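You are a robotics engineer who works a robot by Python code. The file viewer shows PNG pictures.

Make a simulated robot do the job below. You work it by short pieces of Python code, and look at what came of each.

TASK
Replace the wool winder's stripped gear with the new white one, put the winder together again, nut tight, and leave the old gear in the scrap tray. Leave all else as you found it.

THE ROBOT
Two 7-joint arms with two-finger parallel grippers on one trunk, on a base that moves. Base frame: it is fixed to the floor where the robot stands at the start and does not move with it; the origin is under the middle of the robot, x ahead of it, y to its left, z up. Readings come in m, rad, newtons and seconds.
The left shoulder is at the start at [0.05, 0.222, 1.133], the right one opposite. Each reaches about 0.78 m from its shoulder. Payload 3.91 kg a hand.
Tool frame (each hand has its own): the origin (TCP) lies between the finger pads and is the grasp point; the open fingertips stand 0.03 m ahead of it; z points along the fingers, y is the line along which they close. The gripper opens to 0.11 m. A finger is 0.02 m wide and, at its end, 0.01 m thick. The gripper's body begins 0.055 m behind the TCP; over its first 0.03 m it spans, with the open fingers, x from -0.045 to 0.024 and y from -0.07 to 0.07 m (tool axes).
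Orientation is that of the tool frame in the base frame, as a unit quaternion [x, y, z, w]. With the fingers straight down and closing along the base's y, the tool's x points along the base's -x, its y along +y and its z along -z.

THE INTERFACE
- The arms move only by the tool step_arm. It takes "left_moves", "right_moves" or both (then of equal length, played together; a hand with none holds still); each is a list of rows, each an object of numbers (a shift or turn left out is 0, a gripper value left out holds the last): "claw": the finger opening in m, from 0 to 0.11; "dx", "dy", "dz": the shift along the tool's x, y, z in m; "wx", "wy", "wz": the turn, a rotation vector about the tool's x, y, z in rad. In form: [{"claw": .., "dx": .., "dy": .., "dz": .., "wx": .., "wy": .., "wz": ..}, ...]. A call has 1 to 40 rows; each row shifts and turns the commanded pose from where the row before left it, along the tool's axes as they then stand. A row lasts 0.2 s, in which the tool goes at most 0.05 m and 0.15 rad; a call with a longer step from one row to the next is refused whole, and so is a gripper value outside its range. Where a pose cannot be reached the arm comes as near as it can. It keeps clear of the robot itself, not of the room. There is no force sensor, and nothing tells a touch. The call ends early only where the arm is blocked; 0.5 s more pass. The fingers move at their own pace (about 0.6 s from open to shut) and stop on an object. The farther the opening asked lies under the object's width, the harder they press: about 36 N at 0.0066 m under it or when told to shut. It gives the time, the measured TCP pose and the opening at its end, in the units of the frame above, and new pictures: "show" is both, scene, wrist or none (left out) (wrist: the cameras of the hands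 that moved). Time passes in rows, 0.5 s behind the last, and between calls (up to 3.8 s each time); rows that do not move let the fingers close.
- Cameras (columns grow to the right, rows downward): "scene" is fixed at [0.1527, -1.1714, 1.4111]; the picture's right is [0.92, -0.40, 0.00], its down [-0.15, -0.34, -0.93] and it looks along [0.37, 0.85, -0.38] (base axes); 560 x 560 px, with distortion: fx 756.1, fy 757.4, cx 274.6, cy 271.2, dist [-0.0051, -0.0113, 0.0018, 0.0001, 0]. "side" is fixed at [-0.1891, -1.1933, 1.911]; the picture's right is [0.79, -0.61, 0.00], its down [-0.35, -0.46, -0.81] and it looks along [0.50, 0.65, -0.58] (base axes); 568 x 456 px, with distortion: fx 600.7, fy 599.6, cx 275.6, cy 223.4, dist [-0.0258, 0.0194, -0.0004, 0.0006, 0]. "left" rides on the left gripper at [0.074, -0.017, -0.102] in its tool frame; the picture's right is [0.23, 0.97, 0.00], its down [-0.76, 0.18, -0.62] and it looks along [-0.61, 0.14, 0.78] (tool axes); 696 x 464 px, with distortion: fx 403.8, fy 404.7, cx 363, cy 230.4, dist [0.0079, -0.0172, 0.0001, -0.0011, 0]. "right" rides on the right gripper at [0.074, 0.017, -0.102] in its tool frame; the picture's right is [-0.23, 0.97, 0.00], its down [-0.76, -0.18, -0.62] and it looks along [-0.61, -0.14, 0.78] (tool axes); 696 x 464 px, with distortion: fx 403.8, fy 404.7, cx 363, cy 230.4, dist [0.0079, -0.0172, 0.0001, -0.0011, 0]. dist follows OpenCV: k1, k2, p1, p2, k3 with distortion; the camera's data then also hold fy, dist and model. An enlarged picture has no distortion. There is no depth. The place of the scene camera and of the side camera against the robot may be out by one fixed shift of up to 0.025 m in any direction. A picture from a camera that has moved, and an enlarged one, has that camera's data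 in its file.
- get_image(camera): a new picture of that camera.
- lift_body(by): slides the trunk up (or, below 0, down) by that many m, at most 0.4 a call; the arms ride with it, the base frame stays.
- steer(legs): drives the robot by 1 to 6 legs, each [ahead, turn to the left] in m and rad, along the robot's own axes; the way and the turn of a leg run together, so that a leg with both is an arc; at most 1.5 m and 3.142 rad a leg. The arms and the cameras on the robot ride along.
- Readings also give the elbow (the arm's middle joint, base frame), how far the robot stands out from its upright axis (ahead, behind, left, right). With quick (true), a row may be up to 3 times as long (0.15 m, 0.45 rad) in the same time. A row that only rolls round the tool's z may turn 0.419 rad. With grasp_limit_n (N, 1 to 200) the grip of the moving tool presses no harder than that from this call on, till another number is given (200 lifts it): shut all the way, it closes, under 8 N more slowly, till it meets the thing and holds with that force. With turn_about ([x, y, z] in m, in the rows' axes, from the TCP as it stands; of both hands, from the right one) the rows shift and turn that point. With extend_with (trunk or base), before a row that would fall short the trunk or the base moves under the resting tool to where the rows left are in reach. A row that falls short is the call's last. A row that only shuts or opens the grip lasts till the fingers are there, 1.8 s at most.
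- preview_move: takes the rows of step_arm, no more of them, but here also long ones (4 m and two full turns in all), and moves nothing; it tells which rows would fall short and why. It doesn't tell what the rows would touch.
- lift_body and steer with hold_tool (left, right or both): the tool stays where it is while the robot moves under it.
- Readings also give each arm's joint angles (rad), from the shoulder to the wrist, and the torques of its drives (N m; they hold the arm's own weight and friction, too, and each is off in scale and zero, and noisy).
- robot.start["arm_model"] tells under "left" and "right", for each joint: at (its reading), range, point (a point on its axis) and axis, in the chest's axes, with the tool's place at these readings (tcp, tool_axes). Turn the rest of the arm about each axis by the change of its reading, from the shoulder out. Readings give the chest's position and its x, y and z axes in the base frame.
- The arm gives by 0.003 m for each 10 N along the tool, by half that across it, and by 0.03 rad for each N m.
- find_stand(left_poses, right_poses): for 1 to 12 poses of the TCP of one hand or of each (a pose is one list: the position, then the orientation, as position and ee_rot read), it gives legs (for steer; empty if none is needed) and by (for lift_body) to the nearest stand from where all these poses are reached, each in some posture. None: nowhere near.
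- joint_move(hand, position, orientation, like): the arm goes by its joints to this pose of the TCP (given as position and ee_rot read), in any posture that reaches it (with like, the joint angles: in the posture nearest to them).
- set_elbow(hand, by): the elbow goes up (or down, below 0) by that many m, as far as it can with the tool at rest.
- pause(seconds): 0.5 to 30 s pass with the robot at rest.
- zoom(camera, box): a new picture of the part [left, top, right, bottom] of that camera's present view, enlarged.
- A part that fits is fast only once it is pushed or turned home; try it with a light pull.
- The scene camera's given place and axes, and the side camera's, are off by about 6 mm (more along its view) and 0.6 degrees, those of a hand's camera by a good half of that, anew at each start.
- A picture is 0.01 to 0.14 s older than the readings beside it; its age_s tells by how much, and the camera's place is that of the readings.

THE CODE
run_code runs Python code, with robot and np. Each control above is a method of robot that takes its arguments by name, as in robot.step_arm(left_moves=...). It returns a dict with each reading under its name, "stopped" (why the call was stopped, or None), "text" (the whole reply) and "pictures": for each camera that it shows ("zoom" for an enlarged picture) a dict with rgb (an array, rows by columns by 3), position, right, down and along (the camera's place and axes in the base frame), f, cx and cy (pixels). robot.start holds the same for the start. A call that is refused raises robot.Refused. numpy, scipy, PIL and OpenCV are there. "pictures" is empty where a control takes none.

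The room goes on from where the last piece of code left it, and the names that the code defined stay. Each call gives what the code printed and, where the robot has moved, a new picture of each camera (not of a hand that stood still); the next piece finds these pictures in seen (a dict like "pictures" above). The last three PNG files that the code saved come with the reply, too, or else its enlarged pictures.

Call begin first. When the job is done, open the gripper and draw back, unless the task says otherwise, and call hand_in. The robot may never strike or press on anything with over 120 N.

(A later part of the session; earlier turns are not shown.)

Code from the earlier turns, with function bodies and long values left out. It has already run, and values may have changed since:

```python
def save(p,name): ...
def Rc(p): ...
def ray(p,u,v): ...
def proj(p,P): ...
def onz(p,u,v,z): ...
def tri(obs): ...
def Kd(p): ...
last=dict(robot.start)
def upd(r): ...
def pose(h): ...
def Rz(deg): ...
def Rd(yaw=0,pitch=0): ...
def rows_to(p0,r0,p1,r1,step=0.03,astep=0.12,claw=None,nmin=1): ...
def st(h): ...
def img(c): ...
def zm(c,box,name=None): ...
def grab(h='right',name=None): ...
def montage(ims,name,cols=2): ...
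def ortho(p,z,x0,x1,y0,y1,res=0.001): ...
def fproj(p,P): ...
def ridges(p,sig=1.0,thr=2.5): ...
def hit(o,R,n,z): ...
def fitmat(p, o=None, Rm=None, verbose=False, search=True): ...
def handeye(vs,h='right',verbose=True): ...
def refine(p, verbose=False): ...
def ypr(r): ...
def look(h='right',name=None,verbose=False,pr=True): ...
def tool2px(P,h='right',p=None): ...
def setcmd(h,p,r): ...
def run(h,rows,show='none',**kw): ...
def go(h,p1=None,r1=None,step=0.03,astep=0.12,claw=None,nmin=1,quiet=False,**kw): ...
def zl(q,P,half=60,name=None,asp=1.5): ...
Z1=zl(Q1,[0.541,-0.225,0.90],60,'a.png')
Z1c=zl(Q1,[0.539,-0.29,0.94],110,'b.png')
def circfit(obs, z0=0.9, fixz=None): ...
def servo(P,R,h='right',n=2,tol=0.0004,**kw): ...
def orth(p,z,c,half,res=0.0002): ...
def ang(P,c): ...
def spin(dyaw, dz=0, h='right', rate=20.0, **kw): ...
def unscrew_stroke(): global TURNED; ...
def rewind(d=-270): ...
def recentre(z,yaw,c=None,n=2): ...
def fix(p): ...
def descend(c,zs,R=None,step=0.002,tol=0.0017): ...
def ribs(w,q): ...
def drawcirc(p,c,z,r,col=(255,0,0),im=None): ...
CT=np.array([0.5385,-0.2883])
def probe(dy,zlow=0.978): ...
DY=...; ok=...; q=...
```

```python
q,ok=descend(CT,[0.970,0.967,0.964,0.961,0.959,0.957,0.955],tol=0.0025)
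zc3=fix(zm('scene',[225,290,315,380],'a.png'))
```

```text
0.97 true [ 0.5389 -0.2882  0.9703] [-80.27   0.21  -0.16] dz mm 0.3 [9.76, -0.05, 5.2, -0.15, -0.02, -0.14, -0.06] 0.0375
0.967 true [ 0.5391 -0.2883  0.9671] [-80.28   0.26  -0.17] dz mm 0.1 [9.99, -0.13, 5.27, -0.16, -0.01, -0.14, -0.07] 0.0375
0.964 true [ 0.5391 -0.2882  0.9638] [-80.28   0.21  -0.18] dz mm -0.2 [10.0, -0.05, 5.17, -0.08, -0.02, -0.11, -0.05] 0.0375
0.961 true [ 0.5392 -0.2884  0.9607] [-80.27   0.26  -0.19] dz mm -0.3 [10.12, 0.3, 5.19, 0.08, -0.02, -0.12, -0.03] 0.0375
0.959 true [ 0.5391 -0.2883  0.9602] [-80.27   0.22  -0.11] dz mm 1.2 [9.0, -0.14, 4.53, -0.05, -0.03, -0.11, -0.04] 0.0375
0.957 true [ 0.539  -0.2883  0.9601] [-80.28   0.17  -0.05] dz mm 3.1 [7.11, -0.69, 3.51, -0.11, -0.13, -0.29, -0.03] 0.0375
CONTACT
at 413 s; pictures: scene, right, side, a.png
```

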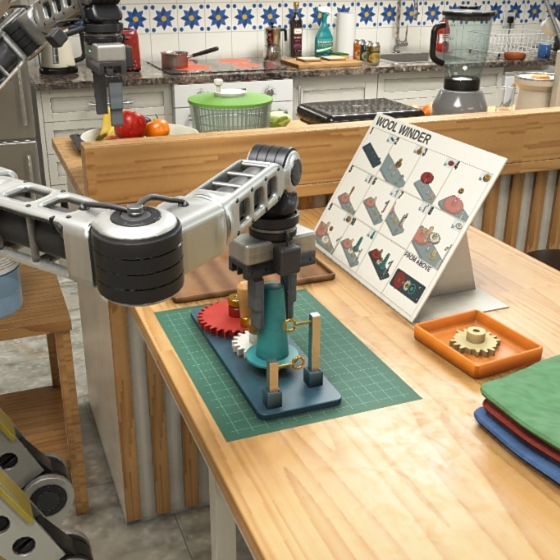

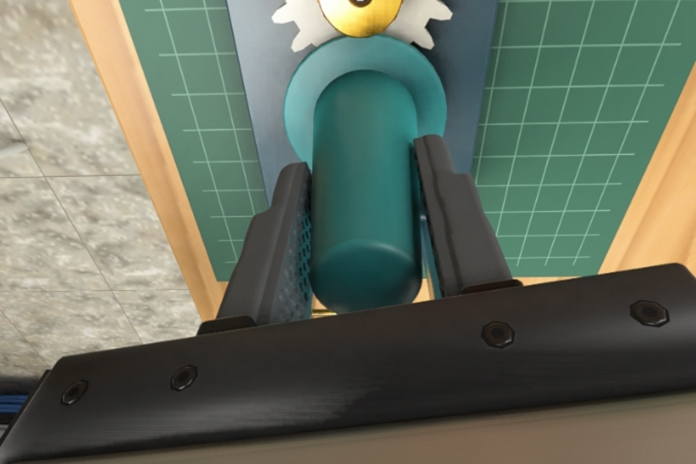

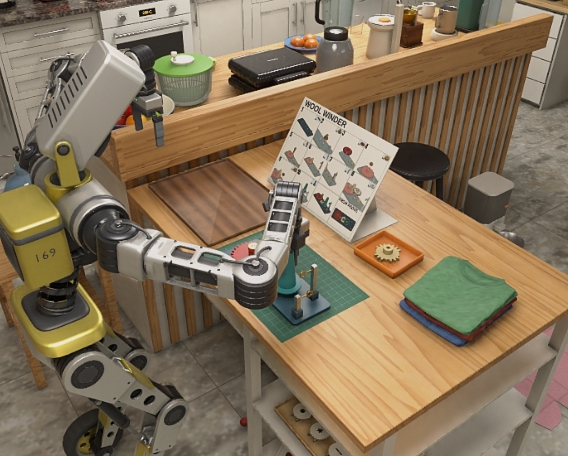

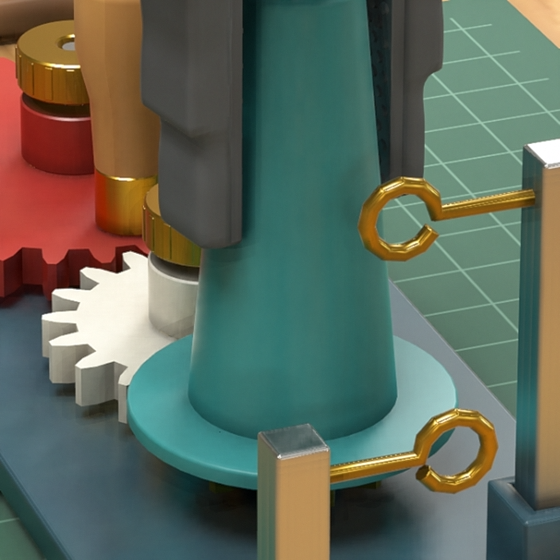

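```python
go('right',[*CT,0.9598],quiet=True)
a=zm('scene',[185,270,345,430])
spin(-20,rate=3); q=look(); print(last['right_joint torques'])
b=zm('scene',[185,270,345,430])
spin(22,rate=3); q=look(); print(last['right_joint torques'])
c=zm('scene',[185,270,345,430])
montage([a['rgb'],b['rgb'],c['rgb']],'a.png',3)
```

```text
true [ 0.5386 -0.2882  0.9601] [-100.45    0.04   -0.02]  read [ 0.54   -0.2869  0.9608] [-100.55    0.16   -0.01]
[9.87, -0.1, 4.97, 0.12, -0.04, -0.06, -0.02]
true [ 0.539  -0.2886  0.9602] [-78.74   0.34  -0.09]  read [ 0.5404 -0.2871  0.9609] [-78.39   0.34  -0.13]
[10.5, -0.61, 4.85, -0.12, 0.01, -0.02, -0.08]
at 418 s; pictures: scene, side, a.png
```

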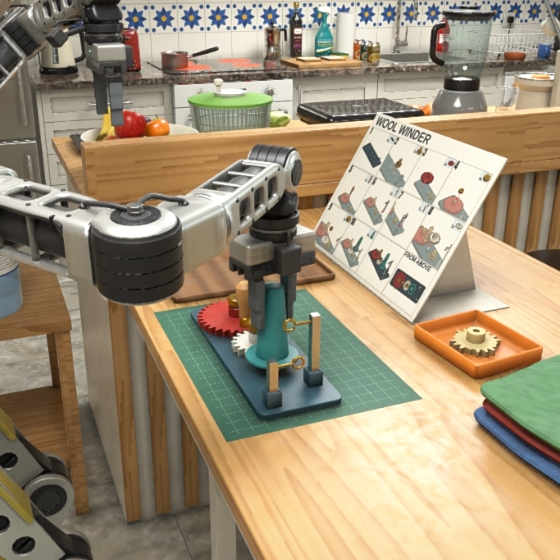

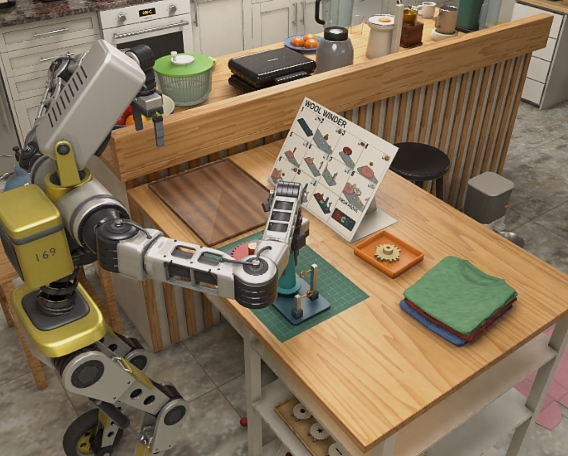

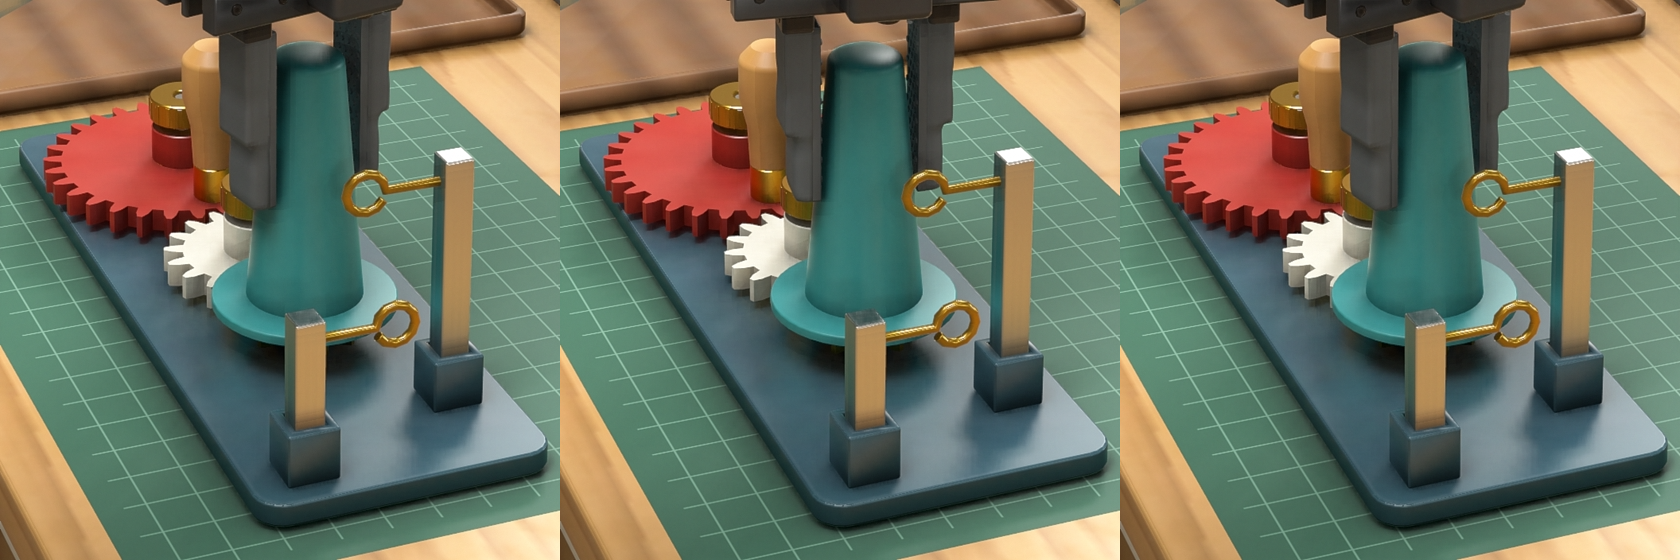

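```python
spin(-55,rate=4); q=look(); print(last['right_joint torques'],last['right_finger_gap'])
b=zm('scene',[185,270,345,430])
spin(68,rate=4); q=look(); print(last['right_joint torques'],last['right_finger_gap'])
c=zm('scene',[185,270,345,430])
montage([a['rgb'],b['rgb'],c['rgb']],'a.png',3)
```

```text
true [ 0.5387 -0.2882  0.9601] [-133.28    0.05    0.05]  read [ 0.5402 -0.287   0.9608] [-133.33   -0.05    0.11]
[10.23, -0.84, 5.08, -0.14, 0.25, -0.12, -0.1] 0.0375
true [ 0.5386 -0.2881  0.9602] [-65.47  -0.11  -0.08]  read [ 0.5387 -0.2878  0.9611] [-65.35   0.03  -0.16]
[8.87, -0.74, 4.94, 0.33, 0.21, -0.63, -0.1] 0.0375
at 425 s; pictures: scene, right, side, a.png
```

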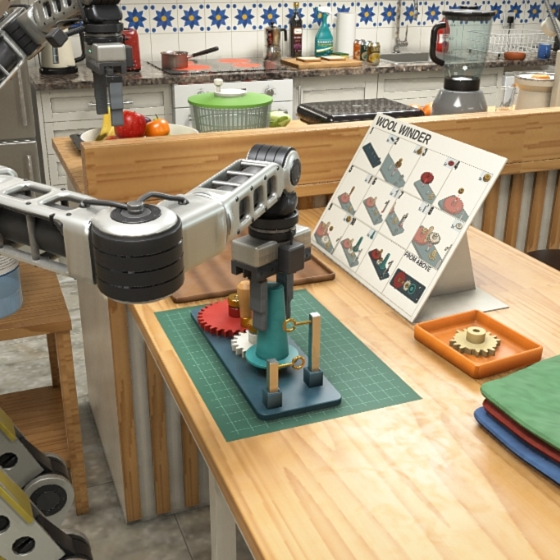

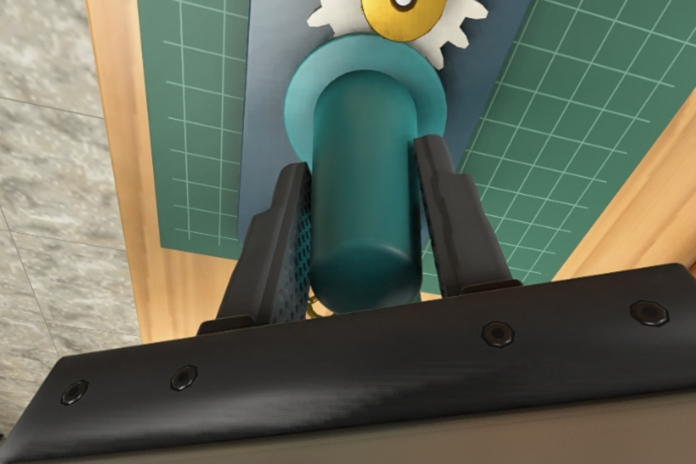

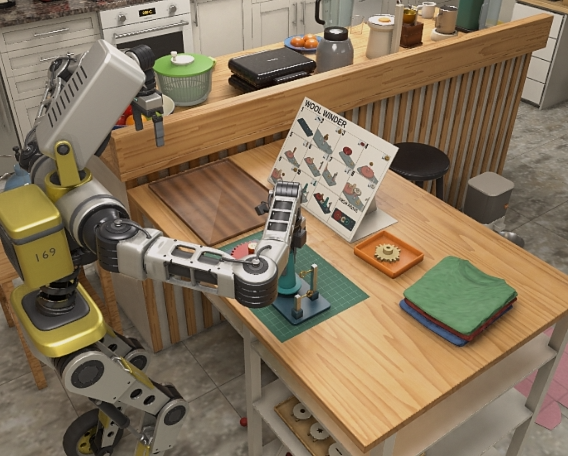

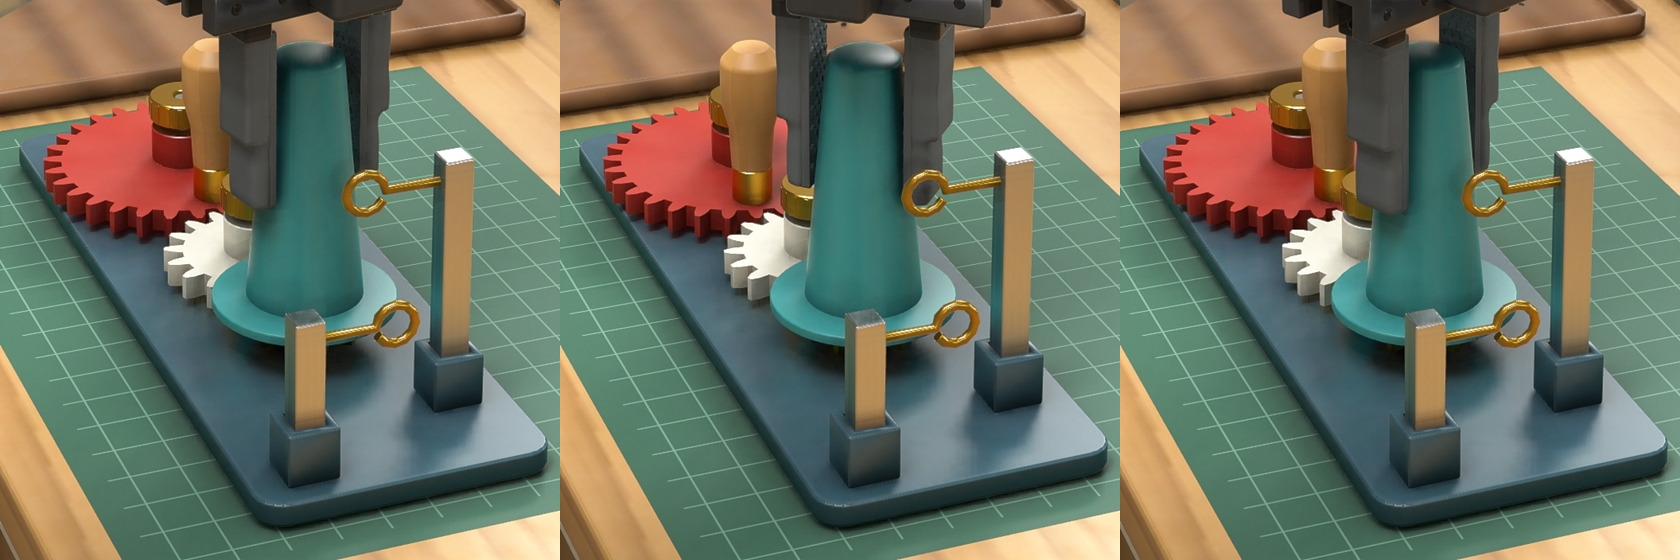

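```python
spin(-14,rate=4)
run('right',[dict(claw=0.05)]); run('right',[dict(claw=0.07)]); run('right',[{}])
go('right',[*CT,1.0],step=0.008,quiet=True)
go('right',[*CT,1.08],step=0.02,quiet=True)
go('right',[0.47,-0.225,1.08],Rd(0),claw=0.11,quiet=True)
go('right',[0.47,-0.225,1.03],Rd(0),quiet=True)
QF=look(); ZF=zl(QF,[0.541,-0.225,0.90],60); ZFc=zl(QF,[0.539,-0.29,0.94],110)
montage([Z1['rgb'],ZF['rgb'],Z1c['rgb'],ZFc['rgb']],'b.png')
go('right',[0.47,-0.225,1.10],quiet=True)
go('right',[0.38,-0.30,1.12])
r=upd(robot.steer(legs=[[-0.10,0]])); print(last['robot x, y, heading'],r['stopped'])
upd(robot.pause(seconds=2))
zm('scene',[180,260,350,430],'a.png'); zm('scene',[405,280,555,400],'c.png')
```

```text
true [ 0.4716 -0.2234  1.0305] [-0.37  0.1  -0.04]  read [ 0.4707 -0.224   1.0298] [-0.46  0.11 -0.12]
right t 436.0 p [ 0.3804 -0.2976  1.1198] ypr [-0.34  0.    0.  ] gap 0.1096 q [ 2.    1.33 -1.33  2.21 -1.05  2.01 -2.12] tau [5.28, -4.21, 3.43, -2.7, 0.15, 0.07, 0.0] stop None
[0.0033, 0.0009, 0.002] None
at 439 s; pictures: scene, right, left, side, b.png, a.png, c.png
```

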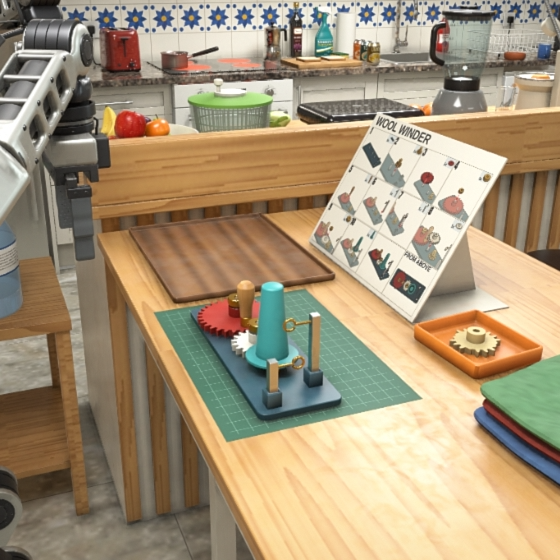

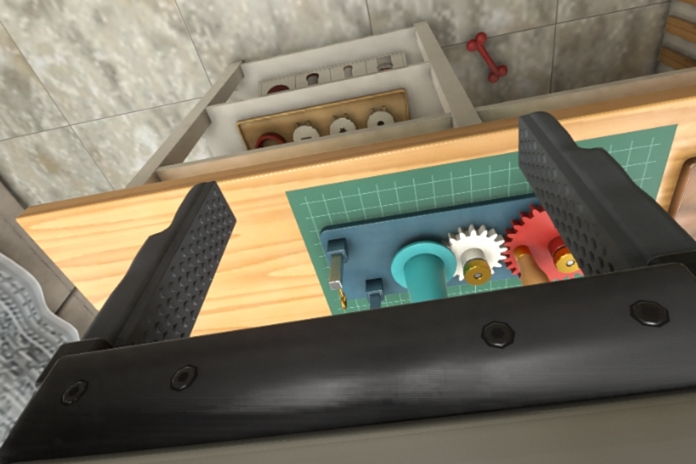

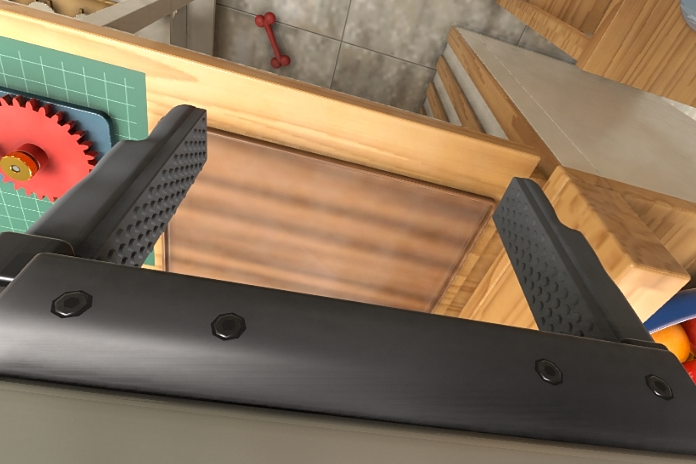

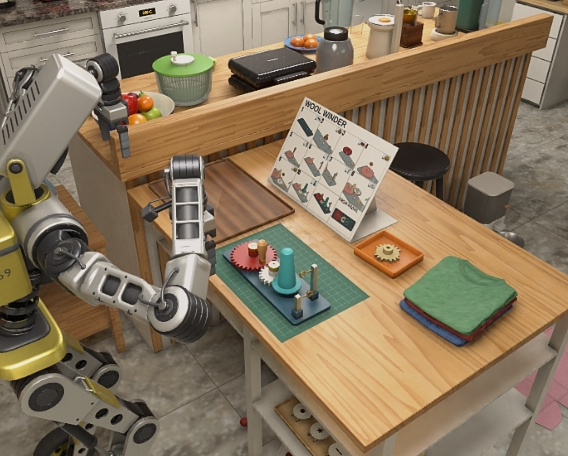

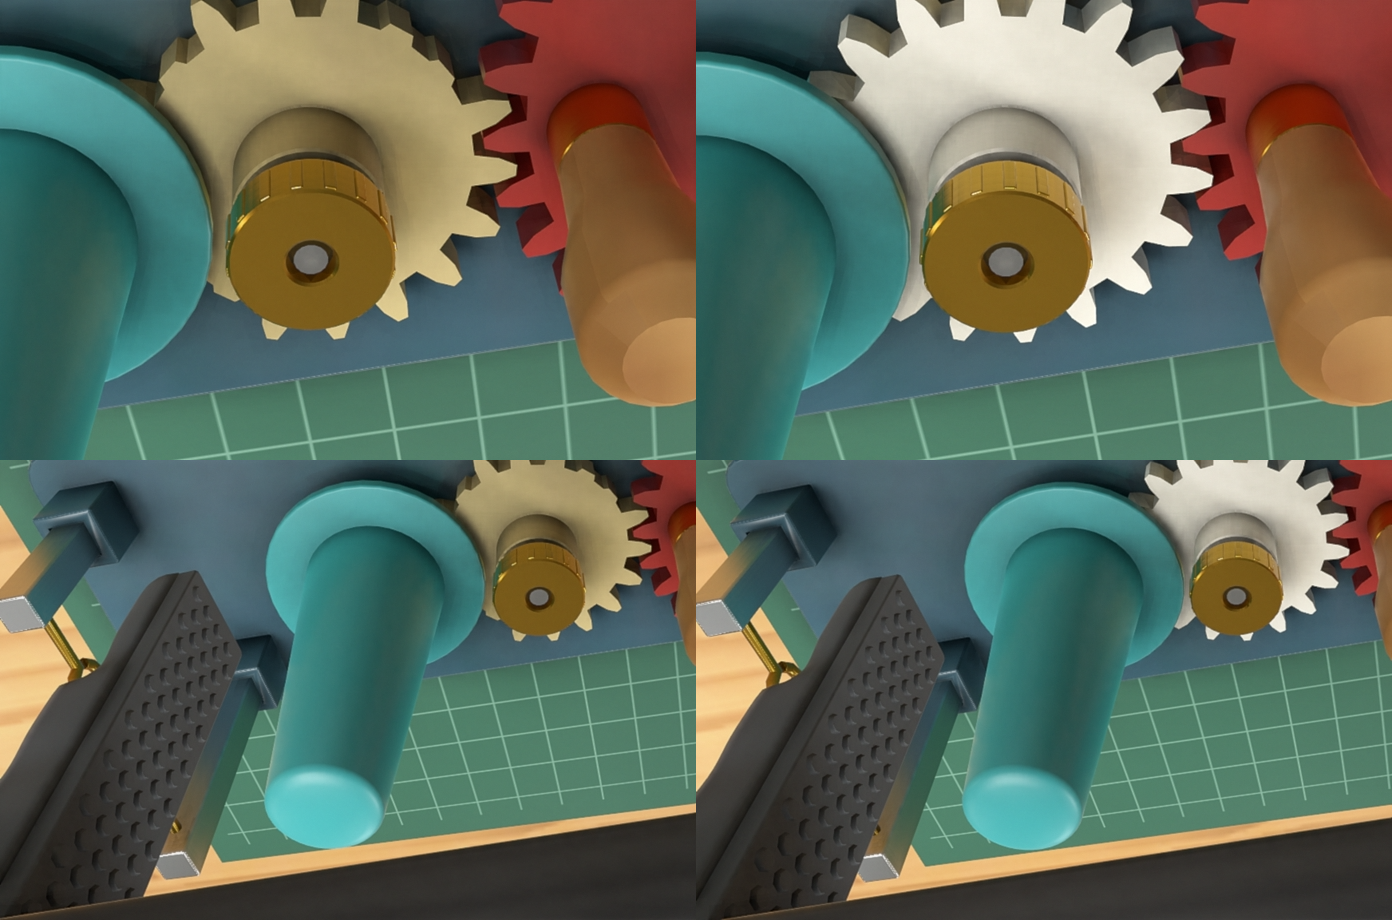

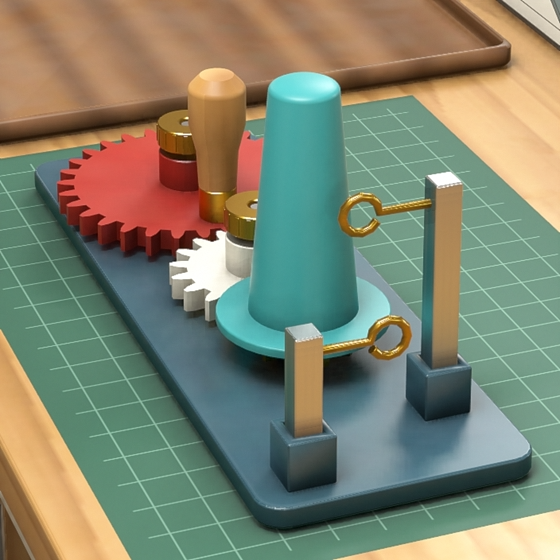

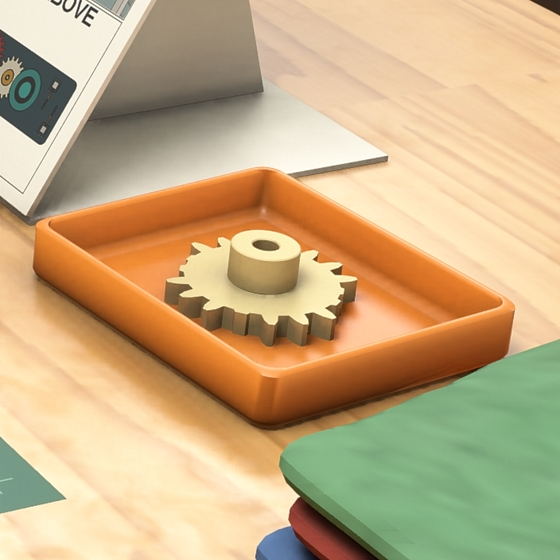

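Request:
hand_in()

```text
Handed in.
```

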